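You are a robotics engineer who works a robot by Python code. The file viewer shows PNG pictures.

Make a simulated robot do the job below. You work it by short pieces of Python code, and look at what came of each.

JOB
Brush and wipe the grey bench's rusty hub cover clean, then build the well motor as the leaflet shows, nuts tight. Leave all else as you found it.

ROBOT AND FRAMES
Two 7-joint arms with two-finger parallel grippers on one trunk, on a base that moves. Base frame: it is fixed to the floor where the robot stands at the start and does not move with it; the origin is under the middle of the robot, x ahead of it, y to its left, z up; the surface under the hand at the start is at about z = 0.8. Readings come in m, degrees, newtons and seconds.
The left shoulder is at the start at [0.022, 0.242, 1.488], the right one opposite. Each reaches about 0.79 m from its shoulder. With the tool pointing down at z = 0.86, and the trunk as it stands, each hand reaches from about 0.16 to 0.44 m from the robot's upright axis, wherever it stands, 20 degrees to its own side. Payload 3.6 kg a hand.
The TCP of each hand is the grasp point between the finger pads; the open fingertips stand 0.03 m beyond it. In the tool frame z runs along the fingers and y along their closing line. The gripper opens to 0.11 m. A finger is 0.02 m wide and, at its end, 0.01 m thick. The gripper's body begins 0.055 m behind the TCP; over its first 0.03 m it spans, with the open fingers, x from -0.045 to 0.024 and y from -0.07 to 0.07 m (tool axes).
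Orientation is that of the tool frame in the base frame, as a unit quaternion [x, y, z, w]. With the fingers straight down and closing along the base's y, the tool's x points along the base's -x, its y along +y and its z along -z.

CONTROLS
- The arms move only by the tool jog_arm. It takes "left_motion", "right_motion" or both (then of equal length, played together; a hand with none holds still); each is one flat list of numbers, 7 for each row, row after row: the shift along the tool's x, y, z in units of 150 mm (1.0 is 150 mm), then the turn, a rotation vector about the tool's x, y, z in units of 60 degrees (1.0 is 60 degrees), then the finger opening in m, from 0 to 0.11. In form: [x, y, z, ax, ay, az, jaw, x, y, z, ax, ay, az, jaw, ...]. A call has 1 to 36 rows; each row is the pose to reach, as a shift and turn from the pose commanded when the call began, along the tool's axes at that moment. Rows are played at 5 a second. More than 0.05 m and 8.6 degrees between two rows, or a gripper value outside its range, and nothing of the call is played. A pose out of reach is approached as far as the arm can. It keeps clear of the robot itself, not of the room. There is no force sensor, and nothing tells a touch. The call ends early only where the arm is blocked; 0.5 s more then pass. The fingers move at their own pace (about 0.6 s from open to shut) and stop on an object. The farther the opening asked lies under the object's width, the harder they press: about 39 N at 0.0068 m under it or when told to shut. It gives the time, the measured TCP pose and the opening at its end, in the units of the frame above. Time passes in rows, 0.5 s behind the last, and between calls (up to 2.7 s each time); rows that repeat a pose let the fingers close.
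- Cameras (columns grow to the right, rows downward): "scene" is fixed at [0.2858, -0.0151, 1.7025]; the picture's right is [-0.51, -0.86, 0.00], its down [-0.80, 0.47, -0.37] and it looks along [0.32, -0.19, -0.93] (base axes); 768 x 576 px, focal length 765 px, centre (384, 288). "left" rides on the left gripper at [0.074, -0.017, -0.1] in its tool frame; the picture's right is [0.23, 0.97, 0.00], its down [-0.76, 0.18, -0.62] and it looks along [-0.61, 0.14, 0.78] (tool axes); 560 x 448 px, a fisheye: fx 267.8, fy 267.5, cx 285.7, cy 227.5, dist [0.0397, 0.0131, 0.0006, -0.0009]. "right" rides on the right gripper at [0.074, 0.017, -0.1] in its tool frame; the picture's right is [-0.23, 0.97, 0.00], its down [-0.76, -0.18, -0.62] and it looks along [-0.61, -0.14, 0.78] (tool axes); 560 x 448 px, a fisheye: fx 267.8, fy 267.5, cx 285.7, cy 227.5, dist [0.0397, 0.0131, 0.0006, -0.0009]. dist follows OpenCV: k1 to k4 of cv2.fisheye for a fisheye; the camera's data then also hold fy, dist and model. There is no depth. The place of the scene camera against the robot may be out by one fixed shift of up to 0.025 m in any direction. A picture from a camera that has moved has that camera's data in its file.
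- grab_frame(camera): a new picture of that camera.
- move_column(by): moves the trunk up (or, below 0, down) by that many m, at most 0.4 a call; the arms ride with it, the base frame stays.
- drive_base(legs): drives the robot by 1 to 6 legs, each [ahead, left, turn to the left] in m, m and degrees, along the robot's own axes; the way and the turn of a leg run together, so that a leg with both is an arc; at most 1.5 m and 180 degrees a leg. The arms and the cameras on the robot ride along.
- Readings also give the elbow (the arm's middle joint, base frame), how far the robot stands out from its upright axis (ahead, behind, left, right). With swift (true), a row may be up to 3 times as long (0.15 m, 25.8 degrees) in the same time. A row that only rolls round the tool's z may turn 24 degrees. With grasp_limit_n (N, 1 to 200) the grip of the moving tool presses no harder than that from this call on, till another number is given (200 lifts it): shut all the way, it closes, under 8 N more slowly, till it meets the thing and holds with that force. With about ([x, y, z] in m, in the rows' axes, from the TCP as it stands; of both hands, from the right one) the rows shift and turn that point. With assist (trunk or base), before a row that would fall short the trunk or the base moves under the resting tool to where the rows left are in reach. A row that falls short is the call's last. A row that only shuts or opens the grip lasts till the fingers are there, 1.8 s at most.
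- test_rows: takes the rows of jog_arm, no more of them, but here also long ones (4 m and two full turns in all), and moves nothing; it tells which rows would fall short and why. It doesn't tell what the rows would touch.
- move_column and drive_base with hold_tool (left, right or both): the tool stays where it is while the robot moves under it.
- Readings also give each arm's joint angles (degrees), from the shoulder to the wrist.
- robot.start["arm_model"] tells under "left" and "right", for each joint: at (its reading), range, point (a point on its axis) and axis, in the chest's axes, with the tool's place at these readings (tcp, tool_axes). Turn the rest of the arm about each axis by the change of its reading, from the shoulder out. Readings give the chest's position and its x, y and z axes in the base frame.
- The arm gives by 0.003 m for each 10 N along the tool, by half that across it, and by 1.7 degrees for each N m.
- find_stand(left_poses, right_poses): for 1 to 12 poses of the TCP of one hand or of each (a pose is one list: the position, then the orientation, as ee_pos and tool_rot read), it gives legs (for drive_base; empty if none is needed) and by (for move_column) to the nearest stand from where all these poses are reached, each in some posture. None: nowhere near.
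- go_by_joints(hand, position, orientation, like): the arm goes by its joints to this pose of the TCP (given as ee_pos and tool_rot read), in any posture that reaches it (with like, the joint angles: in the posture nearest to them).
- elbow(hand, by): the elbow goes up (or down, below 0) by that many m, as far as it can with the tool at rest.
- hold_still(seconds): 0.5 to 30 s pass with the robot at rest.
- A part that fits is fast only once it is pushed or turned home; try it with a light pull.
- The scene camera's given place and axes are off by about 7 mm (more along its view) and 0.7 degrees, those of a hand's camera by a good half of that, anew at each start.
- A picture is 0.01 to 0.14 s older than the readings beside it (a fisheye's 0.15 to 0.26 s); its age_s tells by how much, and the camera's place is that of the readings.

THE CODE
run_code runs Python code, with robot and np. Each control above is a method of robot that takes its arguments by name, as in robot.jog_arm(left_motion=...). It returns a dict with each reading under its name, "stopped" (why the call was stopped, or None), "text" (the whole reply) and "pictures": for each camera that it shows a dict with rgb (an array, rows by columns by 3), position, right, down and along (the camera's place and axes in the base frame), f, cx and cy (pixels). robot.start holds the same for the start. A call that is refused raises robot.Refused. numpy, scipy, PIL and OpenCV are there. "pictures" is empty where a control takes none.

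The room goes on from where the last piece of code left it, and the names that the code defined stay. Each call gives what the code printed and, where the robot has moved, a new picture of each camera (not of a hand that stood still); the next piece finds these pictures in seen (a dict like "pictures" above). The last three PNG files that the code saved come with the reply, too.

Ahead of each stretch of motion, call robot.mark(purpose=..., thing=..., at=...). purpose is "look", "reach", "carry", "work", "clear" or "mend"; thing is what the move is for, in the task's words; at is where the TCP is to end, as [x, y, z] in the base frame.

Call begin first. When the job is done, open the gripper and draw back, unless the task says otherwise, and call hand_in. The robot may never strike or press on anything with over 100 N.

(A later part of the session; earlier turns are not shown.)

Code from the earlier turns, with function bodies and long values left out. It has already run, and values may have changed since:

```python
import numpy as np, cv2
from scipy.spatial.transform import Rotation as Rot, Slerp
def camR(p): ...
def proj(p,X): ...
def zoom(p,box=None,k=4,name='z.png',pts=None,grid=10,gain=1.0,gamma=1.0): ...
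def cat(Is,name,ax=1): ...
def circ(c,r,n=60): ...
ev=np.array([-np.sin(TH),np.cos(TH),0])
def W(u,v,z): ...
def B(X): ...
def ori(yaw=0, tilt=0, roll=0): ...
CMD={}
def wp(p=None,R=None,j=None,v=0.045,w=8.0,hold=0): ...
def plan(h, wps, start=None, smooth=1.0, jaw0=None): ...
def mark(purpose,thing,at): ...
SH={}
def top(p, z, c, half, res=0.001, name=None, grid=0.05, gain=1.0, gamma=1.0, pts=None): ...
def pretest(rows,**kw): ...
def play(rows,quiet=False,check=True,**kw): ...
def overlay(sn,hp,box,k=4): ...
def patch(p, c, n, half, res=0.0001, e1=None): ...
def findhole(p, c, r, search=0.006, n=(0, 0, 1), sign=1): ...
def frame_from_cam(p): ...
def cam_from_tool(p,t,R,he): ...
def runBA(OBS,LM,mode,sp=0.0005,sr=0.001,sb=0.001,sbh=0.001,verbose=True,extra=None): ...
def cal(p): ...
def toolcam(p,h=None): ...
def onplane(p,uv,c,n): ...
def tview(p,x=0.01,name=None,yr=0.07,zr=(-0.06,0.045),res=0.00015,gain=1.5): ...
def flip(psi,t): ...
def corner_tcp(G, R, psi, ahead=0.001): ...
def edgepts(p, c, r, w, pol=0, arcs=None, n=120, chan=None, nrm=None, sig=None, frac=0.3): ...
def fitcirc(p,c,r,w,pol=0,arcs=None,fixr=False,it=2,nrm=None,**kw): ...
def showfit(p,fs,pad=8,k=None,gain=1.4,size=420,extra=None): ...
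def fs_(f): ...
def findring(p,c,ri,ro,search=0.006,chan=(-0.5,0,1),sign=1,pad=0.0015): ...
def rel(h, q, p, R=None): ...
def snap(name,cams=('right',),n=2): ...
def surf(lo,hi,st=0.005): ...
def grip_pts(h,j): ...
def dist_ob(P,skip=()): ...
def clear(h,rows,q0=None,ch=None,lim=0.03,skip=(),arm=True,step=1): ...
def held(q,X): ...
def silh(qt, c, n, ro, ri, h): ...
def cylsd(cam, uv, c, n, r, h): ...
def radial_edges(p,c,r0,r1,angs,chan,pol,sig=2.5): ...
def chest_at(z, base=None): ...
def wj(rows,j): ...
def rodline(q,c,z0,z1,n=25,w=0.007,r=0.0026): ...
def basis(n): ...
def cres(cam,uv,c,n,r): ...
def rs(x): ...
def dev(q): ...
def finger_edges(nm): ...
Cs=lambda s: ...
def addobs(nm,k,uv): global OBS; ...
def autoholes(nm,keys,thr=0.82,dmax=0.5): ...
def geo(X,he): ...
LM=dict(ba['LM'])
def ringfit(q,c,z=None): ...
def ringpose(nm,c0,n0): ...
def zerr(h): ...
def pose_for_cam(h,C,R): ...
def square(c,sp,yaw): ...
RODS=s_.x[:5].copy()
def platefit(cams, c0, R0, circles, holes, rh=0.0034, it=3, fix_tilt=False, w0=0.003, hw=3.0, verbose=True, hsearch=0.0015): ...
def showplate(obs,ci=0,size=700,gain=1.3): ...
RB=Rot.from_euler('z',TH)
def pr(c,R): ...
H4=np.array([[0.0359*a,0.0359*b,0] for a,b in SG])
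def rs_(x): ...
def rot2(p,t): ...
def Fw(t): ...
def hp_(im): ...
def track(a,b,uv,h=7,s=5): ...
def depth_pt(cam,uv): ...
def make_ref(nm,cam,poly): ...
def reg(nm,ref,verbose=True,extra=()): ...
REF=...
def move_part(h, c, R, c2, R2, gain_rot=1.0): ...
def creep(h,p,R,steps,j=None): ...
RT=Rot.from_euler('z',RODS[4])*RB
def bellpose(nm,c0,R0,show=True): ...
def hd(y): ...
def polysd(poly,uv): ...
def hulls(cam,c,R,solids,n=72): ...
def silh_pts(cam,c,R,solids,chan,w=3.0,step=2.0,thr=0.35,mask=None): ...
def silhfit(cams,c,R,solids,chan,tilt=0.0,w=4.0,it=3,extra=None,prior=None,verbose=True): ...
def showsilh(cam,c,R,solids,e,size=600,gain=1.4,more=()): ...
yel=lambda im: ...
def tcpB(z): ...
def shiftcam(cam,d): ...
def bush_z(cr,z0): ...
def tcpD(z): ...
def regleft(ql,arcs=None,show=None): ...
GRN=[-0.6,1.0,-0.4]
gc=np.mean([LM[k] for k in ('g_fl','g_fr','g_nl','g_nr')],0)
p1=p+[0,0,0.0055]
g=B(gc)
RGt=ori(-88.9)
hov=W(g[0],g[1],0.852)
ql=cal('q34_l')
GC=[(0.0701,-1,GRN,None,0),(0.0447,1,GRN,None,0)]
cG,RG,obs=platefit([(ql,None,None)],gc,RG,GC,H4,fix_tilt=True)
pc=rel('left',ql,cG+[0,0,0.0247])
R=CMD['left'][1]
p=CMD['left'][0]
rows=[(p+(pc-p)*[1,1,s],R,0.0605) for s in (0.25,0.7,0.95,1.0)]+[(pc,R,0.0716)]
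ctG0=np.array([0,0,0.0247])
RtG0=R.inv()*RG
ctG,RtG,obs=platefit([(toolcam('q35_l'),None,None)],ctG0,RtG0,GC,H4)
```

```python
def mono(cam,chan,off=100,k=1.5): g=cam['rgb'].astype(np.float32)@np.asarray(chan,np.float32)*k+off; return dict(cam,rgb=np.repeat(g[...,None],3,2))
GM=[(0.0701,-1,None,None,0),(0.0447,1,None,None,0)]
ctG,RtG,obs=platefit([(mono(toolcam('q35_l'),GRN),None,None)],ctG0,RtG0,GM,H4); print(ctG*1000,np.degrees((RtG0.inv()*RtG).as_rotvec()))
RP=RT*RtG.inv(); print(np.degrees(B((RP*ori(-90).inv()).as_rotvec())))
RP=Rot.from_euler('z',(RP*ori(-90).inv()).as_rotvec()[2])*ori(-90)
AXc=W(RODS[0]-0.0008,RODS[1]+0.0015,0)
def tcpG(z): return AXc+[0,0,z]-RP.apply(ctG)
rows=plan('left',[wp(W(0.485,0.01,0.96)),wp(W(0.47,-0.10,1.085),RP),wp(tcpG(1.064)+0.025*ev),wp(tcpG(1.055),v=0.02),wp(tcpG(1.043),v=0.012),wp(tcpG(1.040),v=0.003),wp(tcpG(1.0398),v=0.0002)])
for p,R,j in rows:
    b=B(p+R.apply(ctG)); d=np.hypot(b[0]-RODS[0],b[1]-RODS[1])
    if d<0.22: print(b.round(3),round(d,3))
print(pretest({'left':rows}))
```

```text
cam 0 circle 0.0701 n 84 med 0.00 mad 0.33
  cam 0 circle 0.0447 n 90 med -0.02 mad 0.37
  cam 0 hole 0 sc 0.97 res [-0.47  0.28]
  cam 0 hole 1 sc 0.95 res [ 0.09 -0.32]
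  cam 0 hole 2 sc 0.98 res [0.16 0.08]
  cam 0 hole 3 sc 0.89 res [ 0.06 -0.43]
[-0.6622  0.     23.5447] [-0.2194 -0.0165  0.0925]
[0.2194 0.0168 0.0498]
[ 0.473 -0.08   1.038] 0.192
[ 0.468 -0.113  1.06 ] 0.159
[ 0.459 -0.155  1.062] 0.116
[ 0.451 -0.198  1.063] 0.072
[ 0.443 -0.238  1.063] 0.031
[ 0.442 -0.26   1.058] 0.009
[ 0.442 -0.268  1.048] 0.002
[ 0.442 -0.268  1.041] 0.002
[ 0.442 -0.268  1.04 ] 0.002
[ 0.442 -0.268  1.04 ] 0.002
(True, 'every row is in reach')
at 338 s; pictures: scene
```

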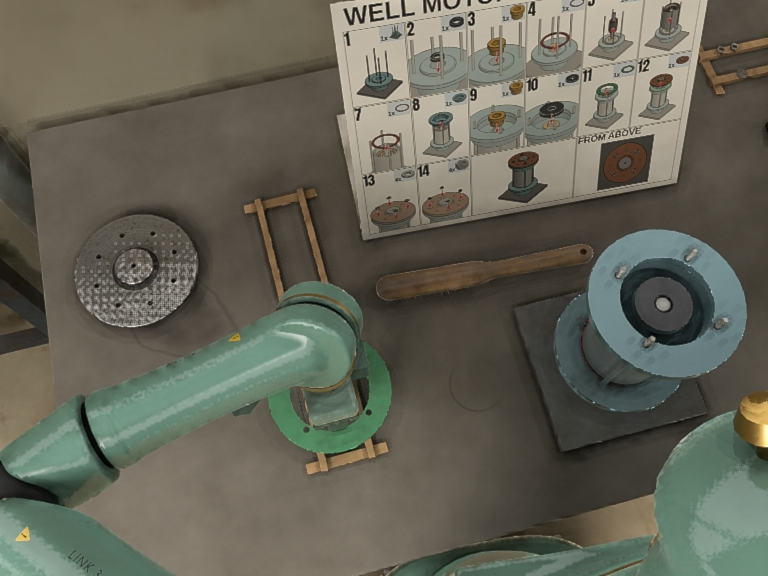

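```python
play({'left':rows})
def gaskpose(nm,c0,R0):
    snap(nm,('left','right','scene'),n=3); cr=reg(nm+'_r',REF); cs=cal(nm+'_s')
    cams=[(mono(cr,GRN),[(0.0701,-1,None,[(150,375),(60,100)],0),(0.0447,1,None,[(-140,-40),(55,115)],0)],[0,1,3]),(mono(cs,GRN),[(0.0701,-1,None,[(70,200)],0),(0.0447,1,None,[(100,170)],0)],[0,2])]
    c,R,obs=platefit(cams,c0,R0,None,H4,w0=0.004); pr(c,R); print('holes - tips',(B(c+R.apply(H4))-B(square(RODS[:3],RODS[3],RODS[4]))).round(4)*1000)
    return c,R,cr,cs,obs
cG,RG,cr,cs,obs=gaskpose('q36',W(RODS[0],RODS[1],1.041),RT)
cat([zoom(cr,(210,60,395,190),5.5,None,gain=1.3,pts=[np.reshape(o[2],(-1,2)) for o in obs if o[5]==0]),zoom(cs,(585,215,760,375),4.5,None,pts=[np.reshape(o[2],(-1,2)) for o in obs if o[5]==1])],'a.png')
zoom(SH['q36_l'],(190,80,400,280),4.5,'b.png',gain=1.5)
```

```text
left B [ 0.4421 -0.2671  1.0628] err mm [ 0.3  0.5 -0.5] deg [0.16 0.02 0.26] jaw 0.0698 J [109.5, -8.9, -81.2, 88.7, 140.5, -120.7, 56.4] elb [0.489 0.013 1.211]
t 341.0 stopped None base [0.0601, -0.1285, -21.8] chest [0.1157, -0.1546, 1.1591] [-0.275, 0.488]
reg q36_r n 130 near 1 shift [-0.12 -0.18  0.35] [ 0.    0.02 -0.  ] mad 0.02 near res [-0.12 -0.42]
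  cam 0 circle 0.0701 n 79 med -0.17 mad 0.19
  cam 0 circle 0.0447 n 40 med 0.11 mad 0.15
  cam 0 hole 0 sc 0.85 res [-0.08  0.3 ]
  cam 0 hole 1 sc 0.94 res [-0.62  0.51]
  cam 0 hole 3 sc 0.94 res [0.46 0.07]
  cam 1 circle 0.0701 n 43 med -0.11 mad 0.25
  cam 1 circle 0.0447 n 22 med 0.05 mad 0.11
  cam 1 hole 0 sc 0.86 res [ 0.05 -0.05]
  cam 1 hole 2 sc 0.95 res [ 0.03 -0.33]
c [ 443.03 -269.43 1041.13] rot deg [0.28 0.17 0.46]
holes - tips [[0.2 0.5 9.1]
 [0.6 0.5 8.8]
 [0.2 0.1 9.3]
 [0.6 0.1 9. ]]
at 341 s; pictures: scene, left, a.png, b.png
```

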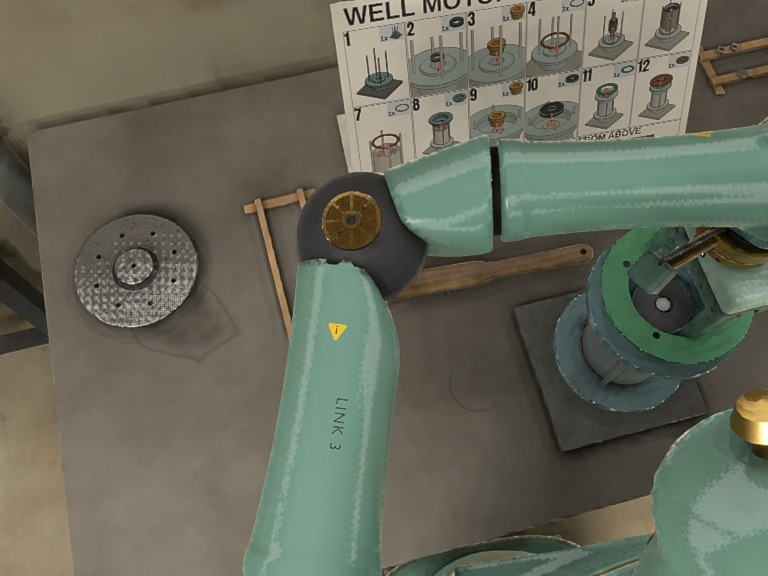

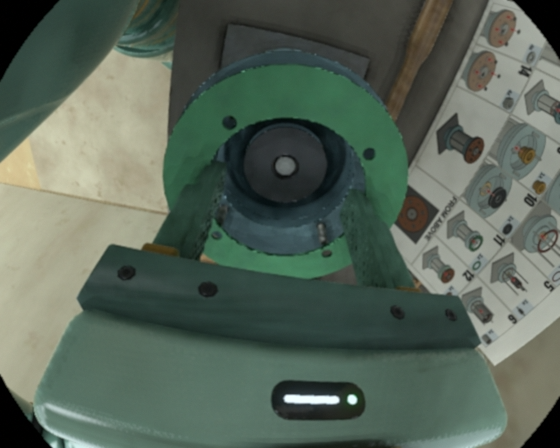

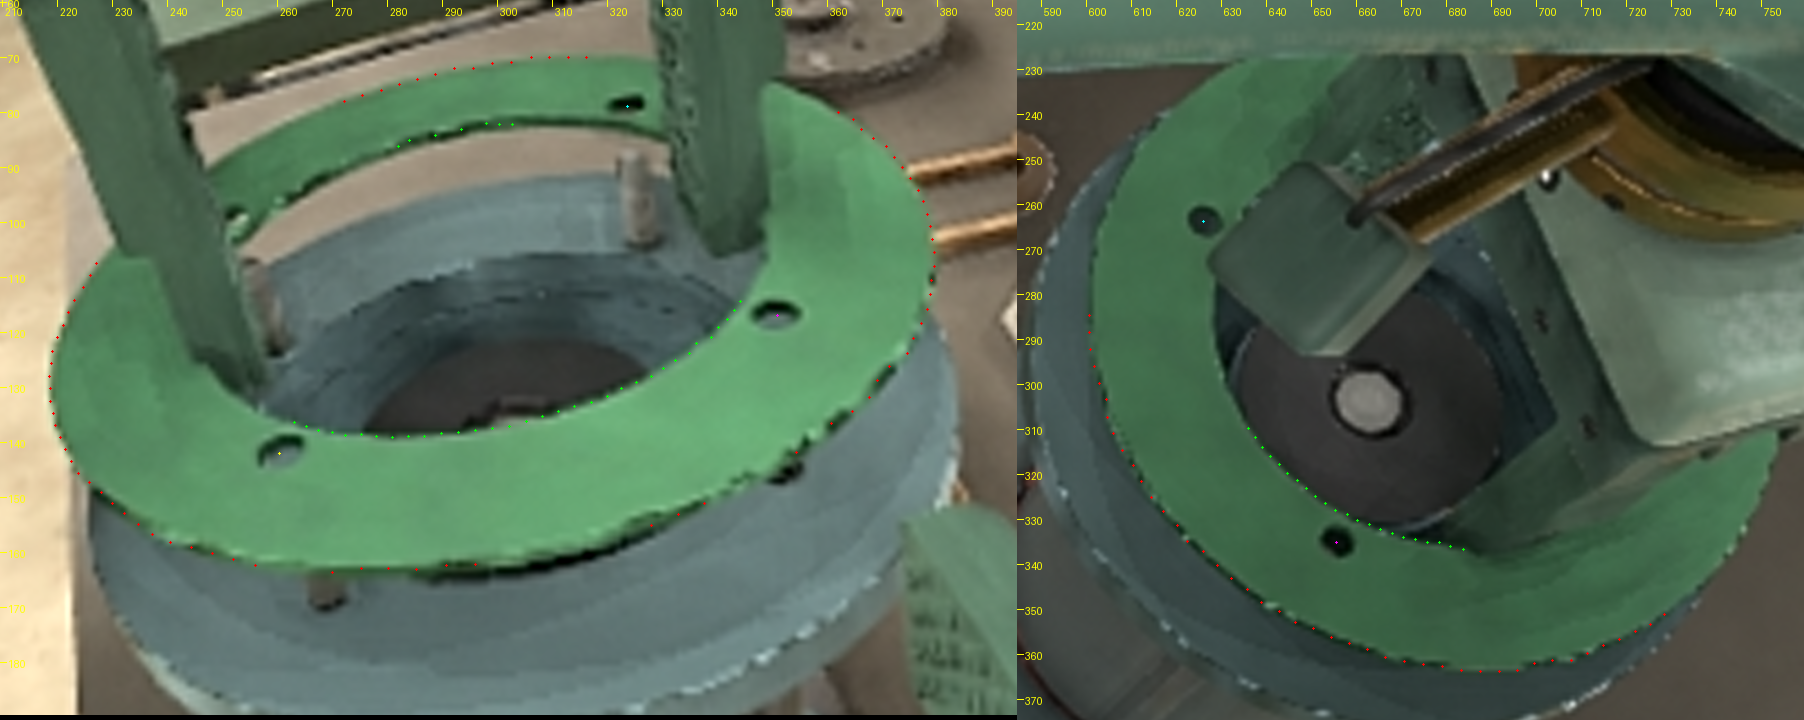

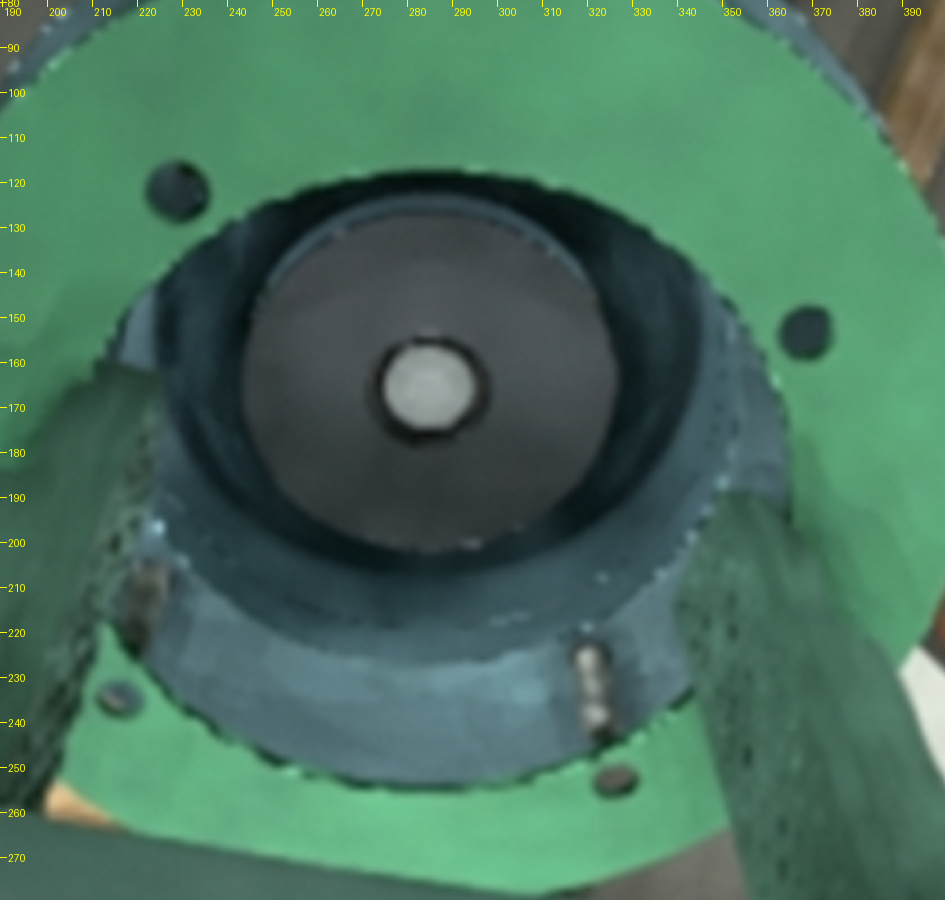

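```python
p,R=CMD['left']; p1=p+W(-0.0003,-0.0003,0); R1=Rot.from_euler('z',np.radians(-0.2))*R
play({'left':[(p1+[0,0,-dz],R1,0.0716) for dz in (0.003,0.006,0.008,0.010,0.013,0.016,0.017)]})
snap('q37',('left','right'))
c_,R_,obs=platefit([(mono(toolcam('q37_l'),GRN),None,[])],ctG,RtG,GM,H4); print(c_*1000,np.degrees((RtG.inv()*R_).as_rotvec()))
cat([zoom(SH['q37_r'],(210,70,395,200),5,None,gain=1.3),zoom(SH['q37_l'],(190,80,400,280),3.3,None,gain=1.5)],'a.png')
```

```text
left B [ 0.4424 -0.2696  1.0437] err mm [ 0.9 -1.7 -2.6] deg [ 0.16  0.02 -0.11] jaw 0.0698 J [107.1, -9.0, -82.3, 89.5, 137.7, -119.5, 55.7] elb [0.489 0.016 1.197]
t 342.9 stopped None base [0.0601, -0.1285, -21.8] chest [0.1156, -0.1546, 1.1591] [-0.275, 0.488]
  cam 0 circle 0.0701 n 84 med -0.01 mad 0.37
  cam 0 circle 0.0447 n 89 med -0.03 mad 0.40
[-0.9511  0.2118 23.6356] [-0.0429  0.0897 -0.0455]
at 343 s; pictures: scene, left, a.png
```

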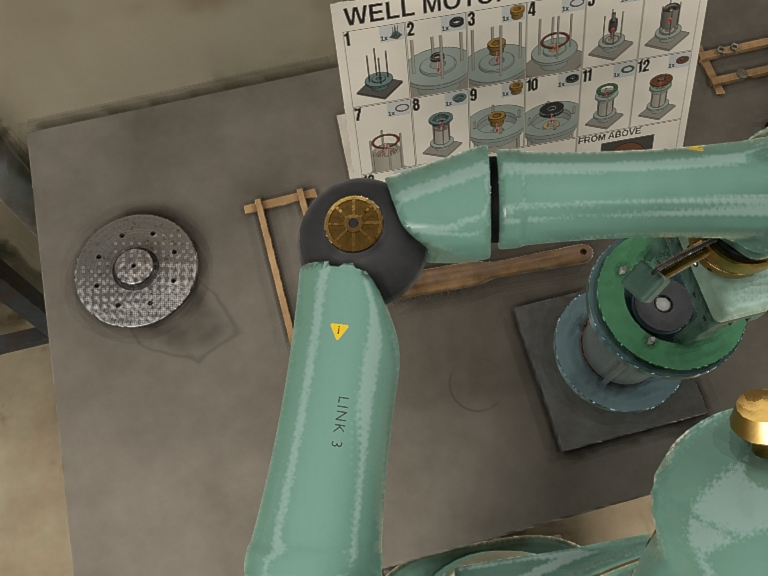

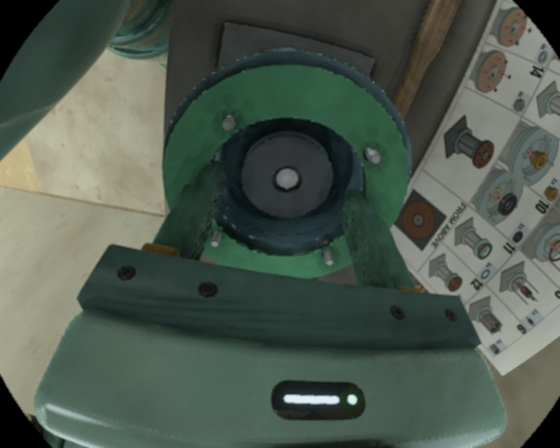

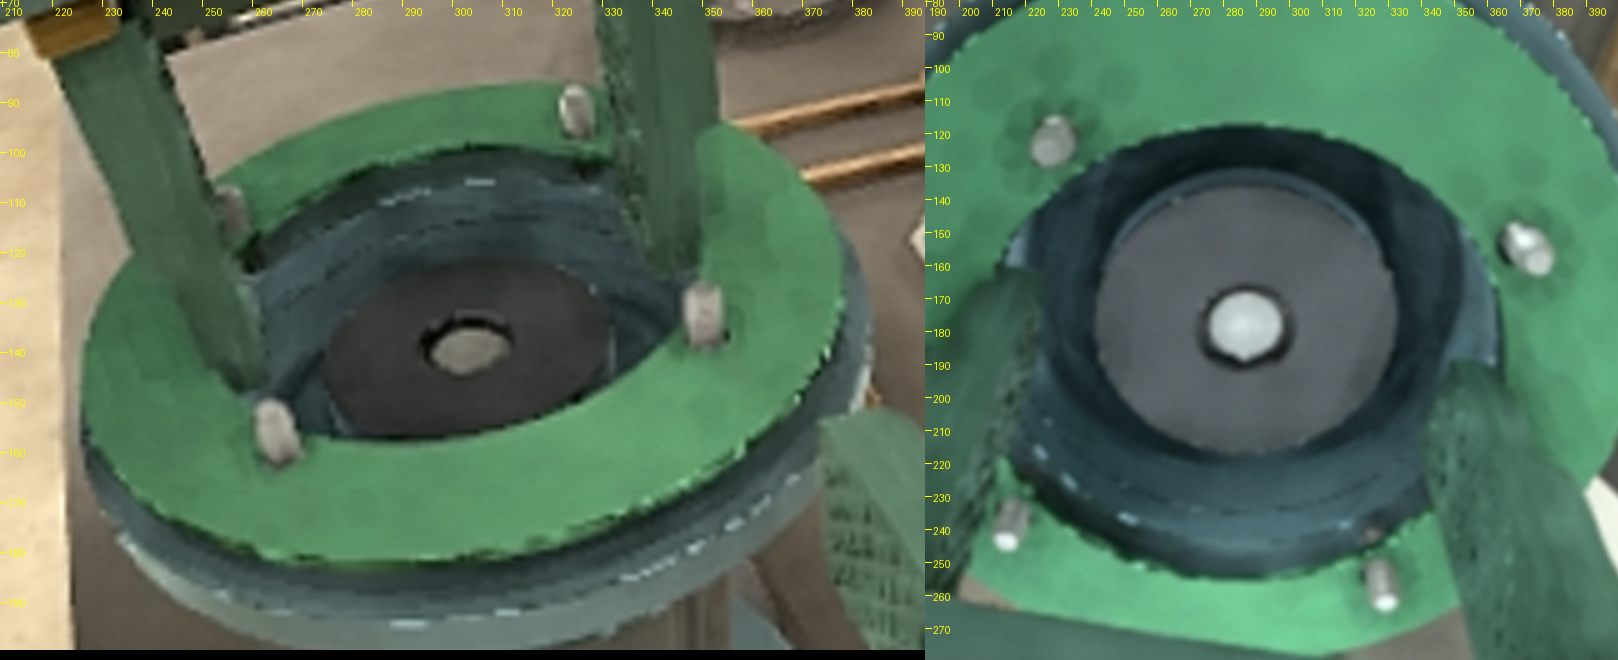

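```python
p,R=CMD['left']
play({'left':[(p+[0,0,-dz],R,0.0716) for dz in (0.003,0.006,0.0085,0.0095)]})
snap('q38',('left','right'))
c_,R_,obs=platefit([(mono(toolcam('q38_l'),GRN),None,[])],ctG,RtG,GM,H4); print(c_*1000,np.degrees((RtG.inv()*R_).as_rotvec()))
cat([zoom(SH['q38_r'],(210,80,395,210),5,None,gain=1.3),zoom(SH['q38_l'],(190,80,400,280),3.3,None,gain=1.5)],'a.png')
# cover geometry from earlier views
cc=np.mean([LM['c%d'%i] for i in range(8)],0); print(B(cc))
Is=[]
for k in ('q23_l','q30_l','q31_l','q10_r'):
    c_=cal(k); uv=proj(c_,np.r_[circ(cc,0.08),circ(cc-[0,0,0.016],0.08)]); lo=np.maximum(uv.min(0),0); hi=np.minimum(uv.max(0),[560,448]); m=(lo+hi)/2; h_=max(hi-lo)/2+2
    Is.append(zoom(c_,(m[0]-h_,m[1]-h_,m[0]+h_,m[1]+h_),460/(2*h_),None,grid=20,gain=1.5))
cat(Is,'b.png')
```

```text
left B [ 0.4425 -0.2686  1.0418] err mm [ 1.  -0.8  5. ] deg [-0.14 -0.18 -0.11] jaw 0.0698 J [106.6, -8.9, -82.3, 89.7, 136.9, -119.1, 55.4] elb [0.488 0.015 1.192]
t 343.8 stopped None base [0.0601, -0.1285, -21.8] chest [0.1149, -0.1536, 1.1592] [-0.275, 0.488]
  cam 0 circle 0.0701 n 85 med 0.09 mad 0.26
  cam 0 circle 0.0447 n 90 med -0.14 mad 0.46
[-0.943   0.2399 23.4955] [-0.0329  0.152   0.0724]
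[0.6971 0.2611 0.8165]
at 344 s; pictures: scene, a.png, b.png
```

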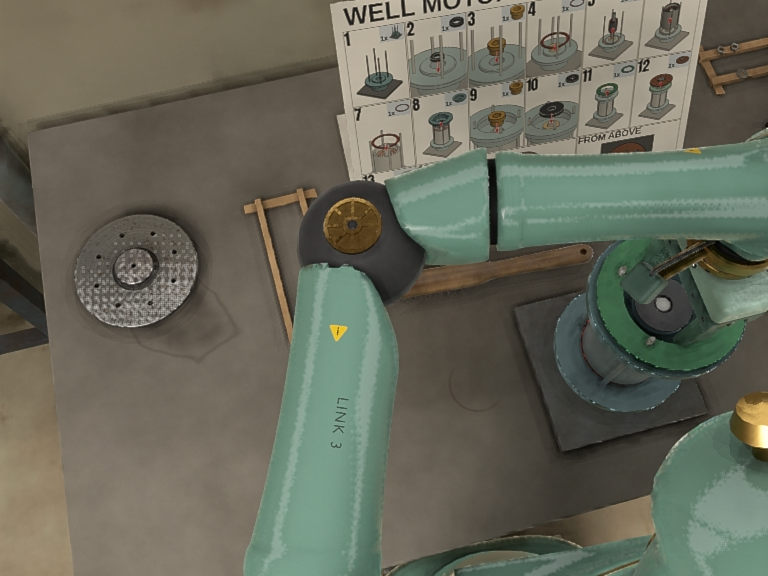

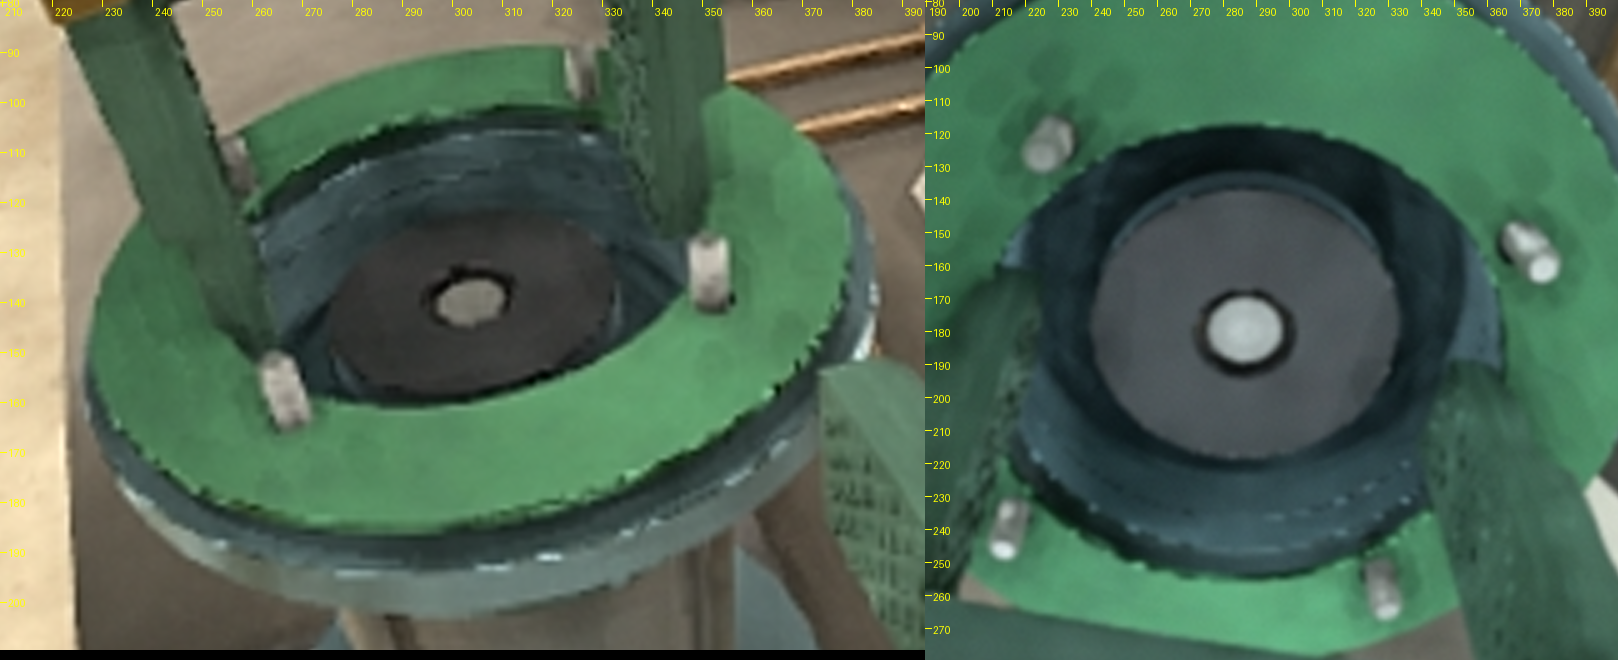

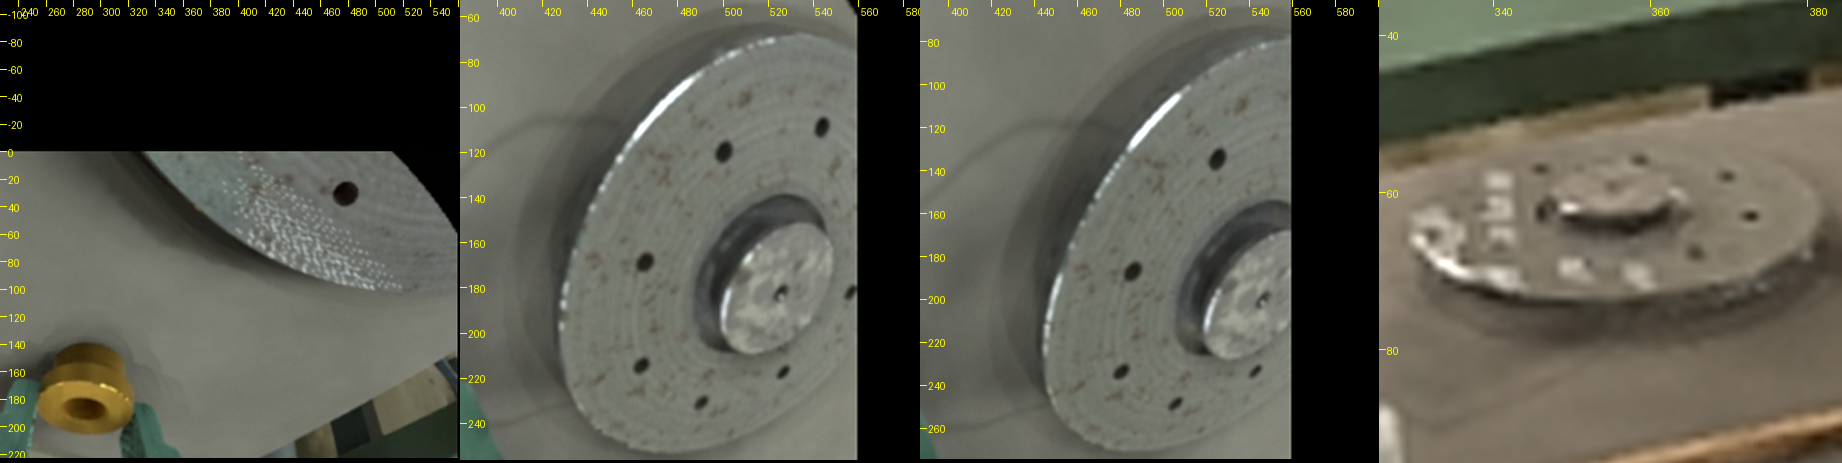

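```python
cands=[]
for k,v in SH.items():
    if k[-1]=='s': continue
    try: c_=cal(k)
    except Exception as e: continue
    d=cc-c_['position']; dist=np.linalg.norm(d); uv=proj(c_,cc)
    if 40<uv[0]<530 and 15<uv[1]<260 and (camR(c_)@d)[2]>0 and dist<0.3: cands.append((k,float(round(dist,2)),round(np.degrees(np.arcsin(-d[2]/dist)))))
print(cands)
Is=[]
for k in ('q30_l','q22_s'):
    c_=cal(k); f=fitcirc(c_,cc,0.076,0.004,0); print(fs_(f)); c0=f['c']
    uv=proj(c_,circ(c0,0.04)); lo=uv.min(0); hi=uv.max(0); m=(lo+hi)/2; h_=max(hi-lo)/2+2
    Is.append(zoom(c_,(m[0]-h_,m[1]-h_,m[0]+h_,m[1]+h_),800/(2*h_),None,grid=10,gain=1.6,pts=[proj(c_,circ(c0,0.0275,40)),proj(c_,circ(c0,0.0225,40)),proj(c_,circ(c0+[0,0,0.012],0.0225,40))]))
cat(Is,'a.png')
```

```text
[('p8_l', 0.2, 63), ('p9_l', 0.17, 62), ('p10_l', 0.24, 66), ('p10b_l', 0.24, 66), ('p11_l', 0.26, 67), ('p19_r', 0.14, 79), ('p20_r', 0.14, 78), ('q4_l', 0.26, 33), ('q5_l', 0.25, 29), ('q6_l', 0.28, 38), ('q30_l', 0.23, 38)]
c [697.96 260.26 816.48] r 76.23 n 63/69 rms 0.22
c [696.43 261.13 816.48] r 75.88 n 63/72 rms 0.41
at 344 s; pictures: a.png
```

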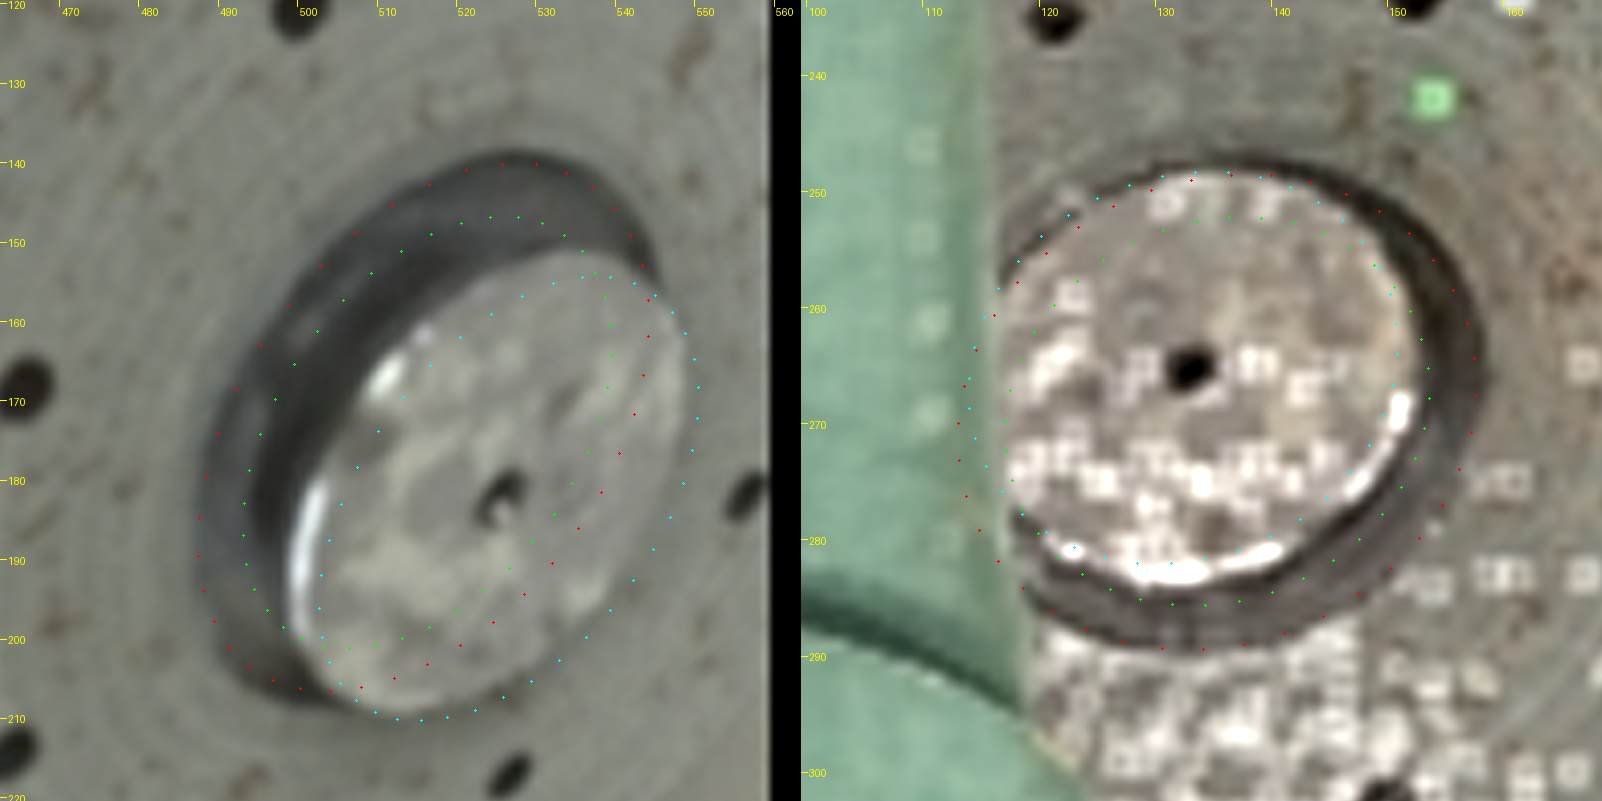

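```python
print([(k,SH[k]['jaw'],B(SH[k]['tcp'][0]).round(3).tolist()) for k in ('p8_l','p9_l','p10_l','p19_r','p20_r')])
Is=[]
for k in ('p9_l','q5_l','q4_l','q6_l'):
    c_=cal(k); uv=proj(c_,circ(cc,0.04)); lo=uv.min(0); hi=uv.max(0); m=(lo+hi)/2; h_=max(hi-lo)/2+2
    Is.append(zoom(c_,(m[0]-h_,m[1]-h_,m[0]+h_,m[1]+h_),460/(2*h_),None,grid=10,gain=1.8))
cat(Is,'a.png')
c_=cal('q10_r'); uv=proj(c_,cc); zoom(c_,(uv[0]-34,uv[1]-16,uv[0]+34,uv[1]+20),16,'b.png',gain=1.3)
```

```text
[('p8_l', 0.0293, [0.656, 0.255, 0.89]), ('p9_l', 0.0293, [0.638, 0.209, 0.864]), ('p10_l', 0.0293, [0.621, 0.161, 0.931]), ('p19_r', 0.0024, [0.716, 0.212, 0.853]), ('p20_r', 0.0024, [0.713, 0.216, 0.853])]
at 344 s; pictures: a.png, b.png
```

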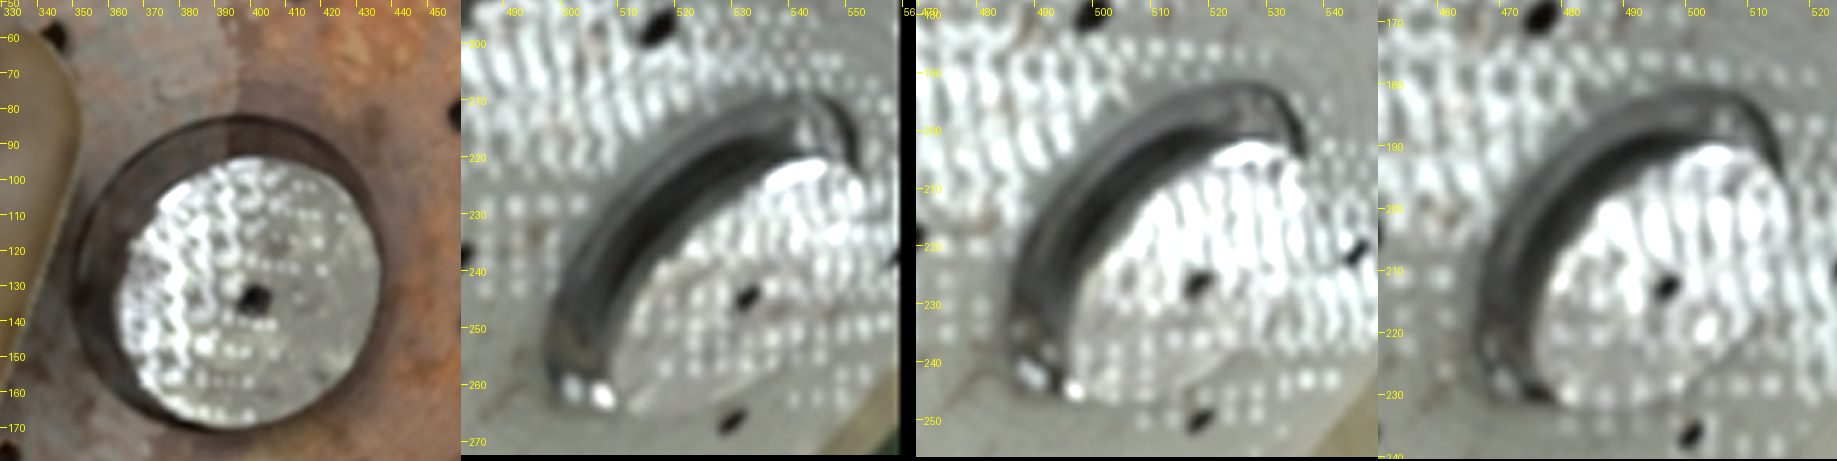

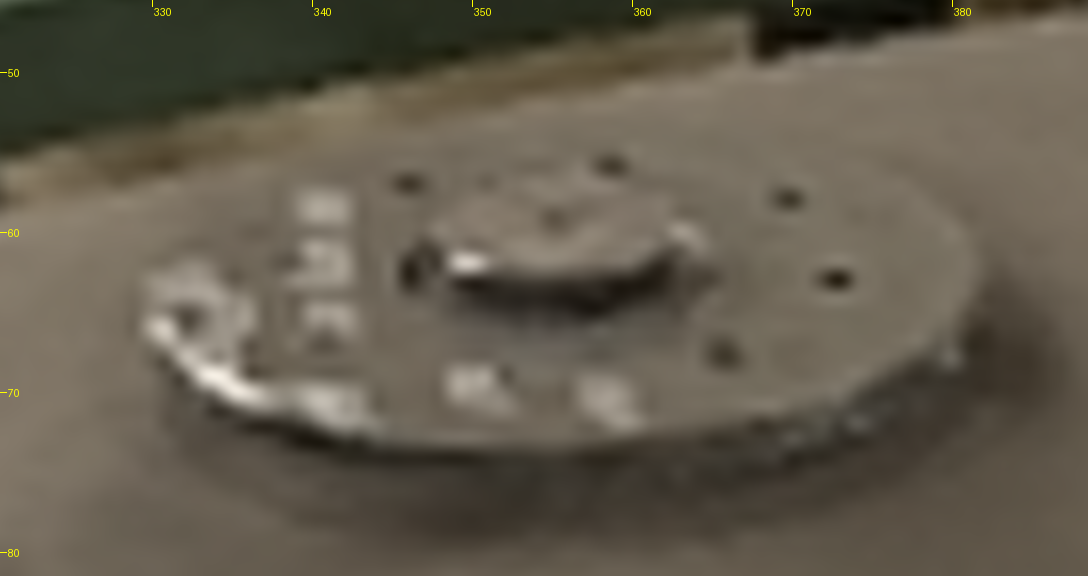

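```python
for nm in ('q34_s','q10_s','q30_l','p10_l','p11_l'):
    c_=cal(nm); out=[]
    for i in range(8):
        try:
            f=fitcirc(c_,LM['c%d'%i],0.0034,0.002,1,n=40); out.append(round(f['r']*1000,2) if f['n']>20 else None)
        except Exception: out.append(None)
    print(nm,out)
for i in range(8):
    d=B(LM['c%d'%i]-cc); print(i,round(np.hypot(d[0],d[1])*1000,2),round(np.degrees(np.arctan2(d[1],d[0]))%360,2))
top(cal('q34_s'),0.8165,B(cc)[:2],0.085,0.0002,'a.png',grid=None,gain=1.5)
```

```text
q34_s [np.float64(2.96), np.float64(2.86), np.float64(2.84), np.float64(3.01), np.float64(2.98), np.float64(2.92), np.float64(2.87), np.float64(2.85)]
q10_s [np.float64(2.97), np.float64(2.85), np.float64(2.85), np.float64(3.01), np.float64(2.97), np.float64(2.95), np.float64(2.85), np.float64(2.87)]
q30_l [np.float64(2.9), None, np.float64(2.99), np.float64(3.01), np.float64(2.97), np.float64(2.99), np.float64(2.97), np.float64(2.92)]
p10_l [np.float64(2.74), np.float64(2.68), None, None, np.float64(2.75), np.float64(2.7), np.float64(2.74), np.float64(2.72)]
p11_l [np.float64(2.68), np.float64(2.7), np.float64(2.83), np.float64(2.75), None, np.float64(2.43), np.float64(2.61), np.float64(2.69)]
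0 50.92 11.96
1 50.8 56.89
2 50.88 101.83
3 50.76 146.91
4 50.97 192.19
5 50.85 236.98
6 50.73 281.94
7 50.61 326.98
at 344 s; pictures: a.png
```

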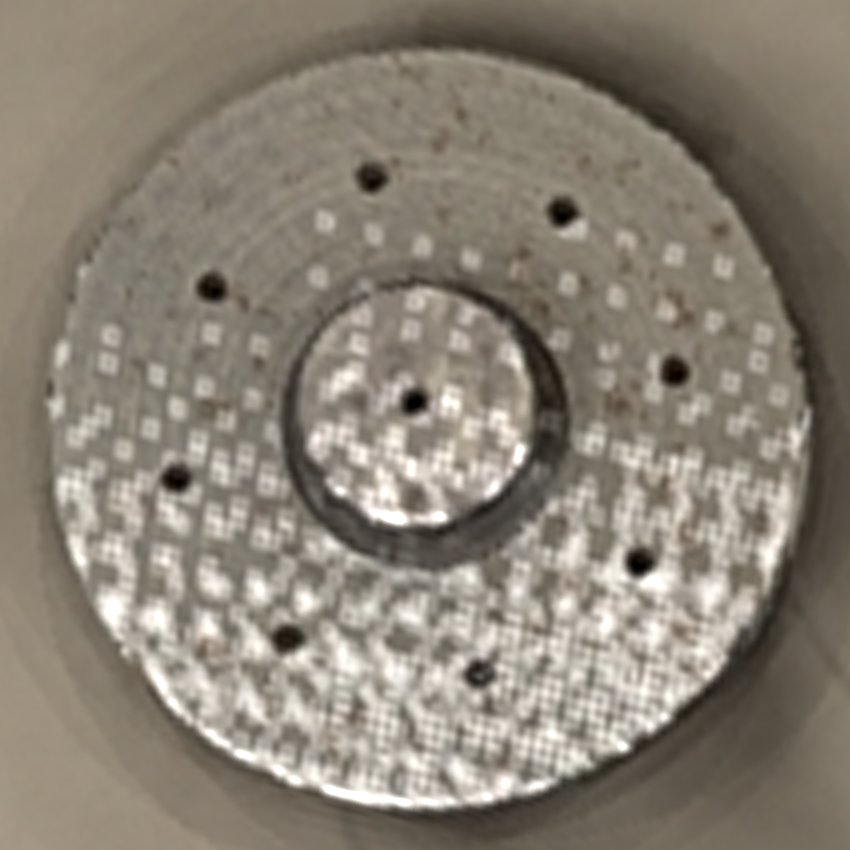

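```python
p,R=CMD['left']; p1=p+[0,0,0.0065]
mark('clear','gasket',np.r_[p[:2],1.08])
play({'left':[(p+[0,0,0.004],R,0.0716),(p1,R,0.0716),(p1,R,0.062)]},quiet=True)
cb_=B(cc); RC=ori(-78.2); hov=W(cb_[0],cb_[1],0.868)
rows=plan('left',[wp(np.r_[p[:2],1.08],v=0.03),wp(W(0.49,-0.13,1.075)),wp(W(0.67,0.21,0.94),RC,0.072),wp(hov+[0,0,0.022],v=0.03),wp(hov+[0,0,0.004],v=0.014),wp(hov,v=0.004,hold=2)])
clear('left',rows,lim=0.03)
mark('reach','hub cover',W(cb_[0],cb_[1],0.847))
play({'left':rows})
snap('q39',('left','right','scene'))
ql=cal('q39_l'); print(dev(ql))
H8=np.array([[0.05085*np.cos(a),0.05085*np.sin(a),0] for a in np.radians(45*np.arange(8))])
RC0=Rot.from_euler('z',np.radians(11.96))*RB
cC,RCv,obs=platefit([(ql,None,None)],cc,RC0,[(0.076,0,None,[(180,360)],0)],H8,rh=0.003,fix_tilt=True); pr(cC,RCv); print(held(ql,cC)*1000)
showplate(obs,size=900,gain=1.5).save('a.png')
cat([zoom(SH['q39_r'],(210,75,400,240),4.5,None,gain=1.3),zoom(SH['q39_s'],(575,220,760,390),4.4,None,gain=1.2)],'b.png')
```

```text
rows 21 ikerr 0.0001 q [  69.   50.  -56.   69.  105. -112.  -23.] elbow [0.41 0.33 1.06] [(19.6, 'fing', 'rod0', 1), (19.6, 'fing', 'rod2', 1), (25.1, 'fing', 'rod1', 0), (25.2, 'fing', 'rod3', 0)]
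left B [0.6976 0.2612 0.8667] err mm [ 0.5  0.1 -1.3] deg [ 0.2  -0.12 -0.1 ] jaw 0.072 J [69.6, 50.3, -57.1, 68.3, 105.1, -110.9, -24.1] elb [0.415 0.325 1.063]
t 348.9 stopped None base [0.0601, -0.1285, -21.8] chest [0.1147, -0.155, 1.162] [-0.275, 0.488]
[ 0.4524 -1.0305 -0.0402]
  cam 0 circle 0.0760 n 43 med 0.10 mad 0.21
  cam 0 hole 0 sc 0.85 res [-0.84  0.77]
  cam 0 hole 1 sc 0.90 res [-0.45 -0.34]
  cam 0 hole 2 sc 0.99 res [0.03 0.07]
  cam 0 hole 3 sc 0.98 res [0.07 0.19]
  cam 0 hole 4 sc 0.90 res [ 0.41 -0.09]
  cam 0 hole 5 sc 0.84 res [ 0.04 -0.41]
  cam 0 hole 6 sc 0.94 res [ 0.05 -0.57]
  cam 0 hole 7 sc 0.96 res [ 0.07 -0.76]
c [696.16 259.47 814.81] rot deg [ 0.    0.   11.99]
[-0.4639 -1.5922 53.141 ]
at 349 s; pictures: scene, left, a.png, b.png
```

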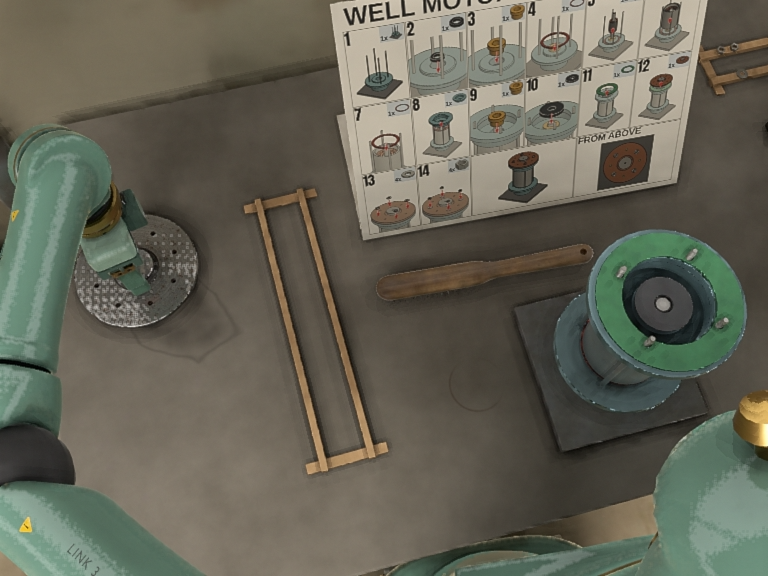

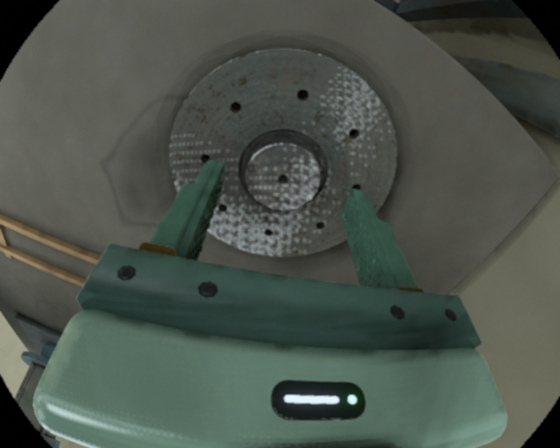

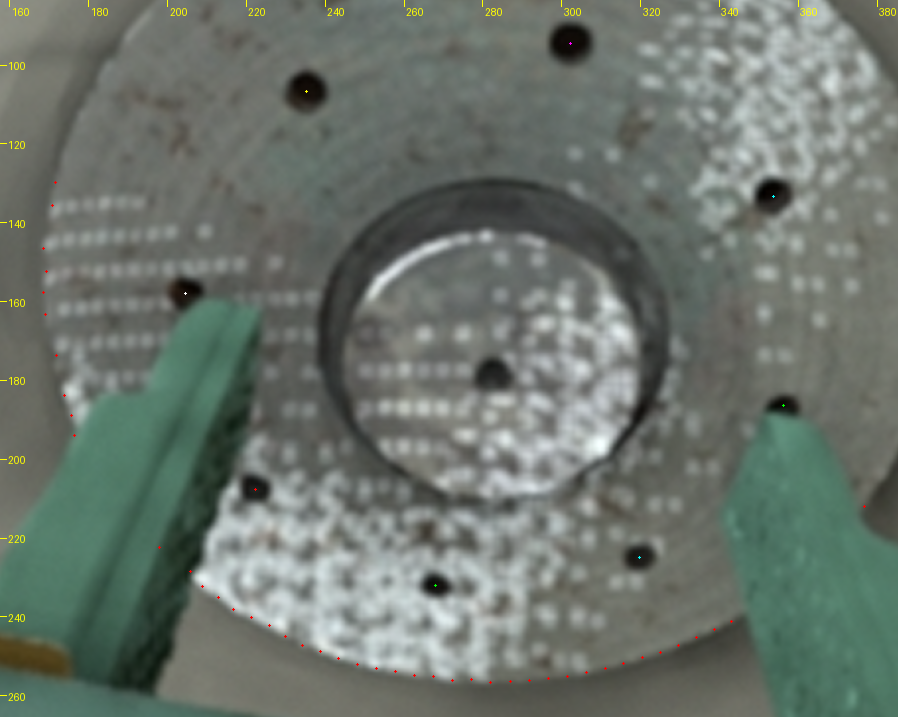

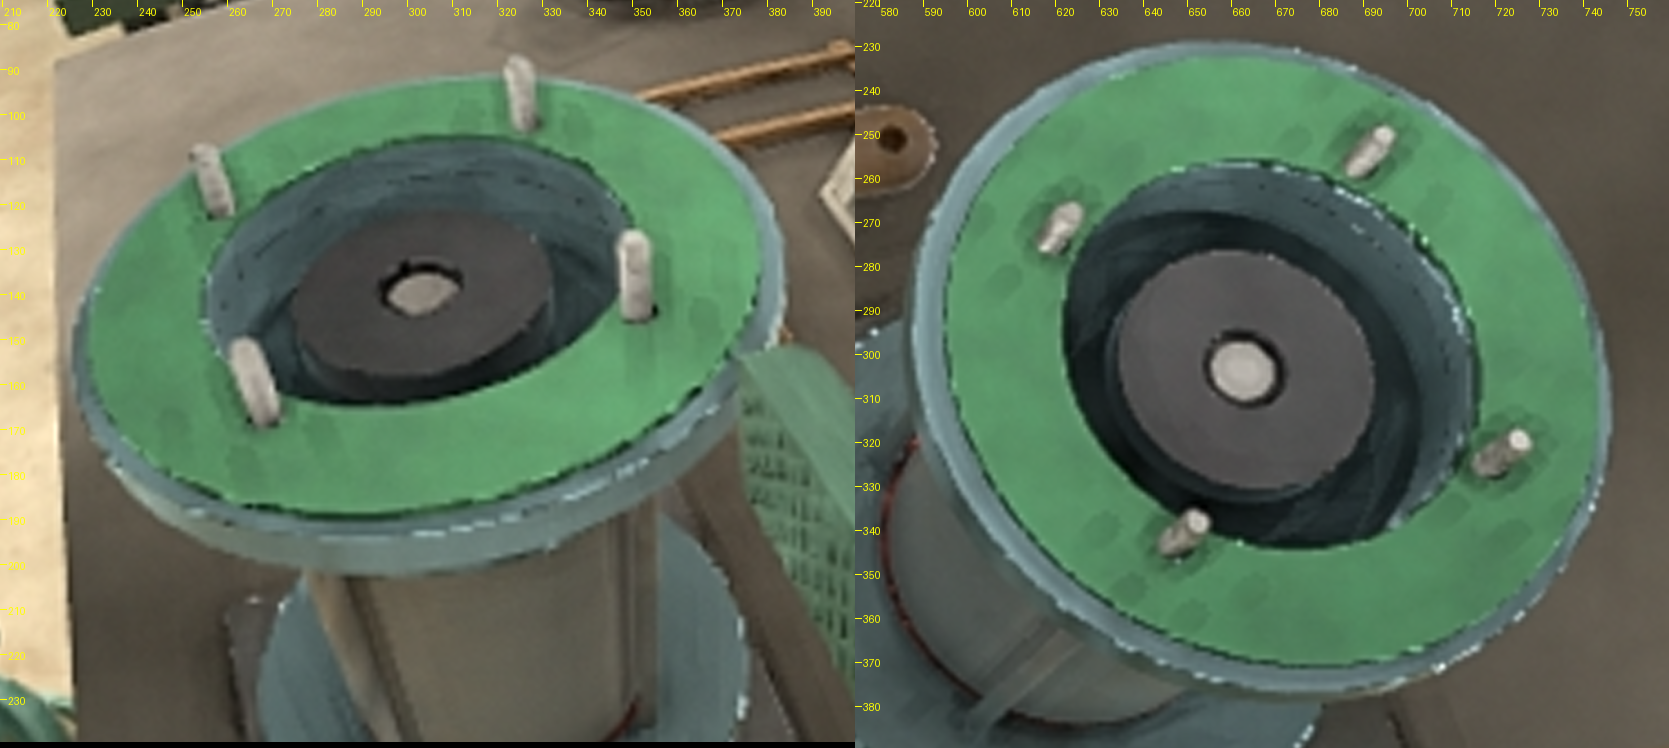

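```python
pc=rel('left',ql,cC+[0,0,0.0312]); p,R=CMD['left']; print(B(pc-p))
rows=[(p+(pc-p)*[1,1,s],R,0.066) for s in (0.3,0.75,0.95,1.0)]+[(pc,R,0.0)]
play({'left':rows},grasp_limit_n=25)
snap('q40',('left',))
mark('carry','hub cover',W(0.4428,-0.2699,1.05))
play({'left':[(pc+[0,0,dz],R,0.0) for dz in (0.002,0.006,0.011,0.014,0.015)]})
snap('q41',('left',))
ctC0=np.array([0,0,0.0312]); RtC0=R.inv()*RCv
for nm in ('q40_l','q41_l'):
    ctC,RtC,obs=platefit([(toolcam(nm),None,[1,2,3,5,6,7])],ctC0,RtC0,[(0.076,0,None,[(20,160)],0)],H8,rh=0.003,verbose=False); print(ctC*1000,np.degrees((RtC0.inv()*RtC).as_rotvec()),dev(cal(nm)))
showplate(obs,size=900,gain=1.5).save('a.png')
```

```text
[-0.0014 -0.0006 -0.0219]
left B [0.6961 0.26   0.8479] err mm [ 0.4 -0.5  1.8] deg [ 0.26 -0.02 -0.1 ] jaw 0.0454 J [67.7, 49.4, -56.9, 67.0, 102.8, -107.9, -26.1] elb [0.41  0.32  1.051]
t 351.3 stopped None base [0.06, -0.1285, -21.8] chest [0.1145, -0.1549, 1.1621] [-0.275, 0.488]
left B [0.698  0.2611 0.8595] err mm [ 2.3  0.6 -1.6] deg [ 0.16  0.04 -0.1 ] jaw 0.0454 J [68.8, 50.0, -56.9, 68.2, 104.4, -110.0, -24.5] elb [0.413 0.323 1.057]
t 352.8 stopped None base [0.0601, -0.1285, -21.8] chest [0.1159, -0.1527, 1.1626] [-0.275, 0.488]
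[ 1.1547  0.158  31.1676] [-0.4327 -0.8137  0.2008] [ 1.7885 -0.8185  2.6724]
[ 1.0598  0.2524 31.1099] [-0.1784 -0.6308  0.3136] [ 1.4375 -0.7151 -1.8494]
at 353 s; pictures: scene, left, a.png
```

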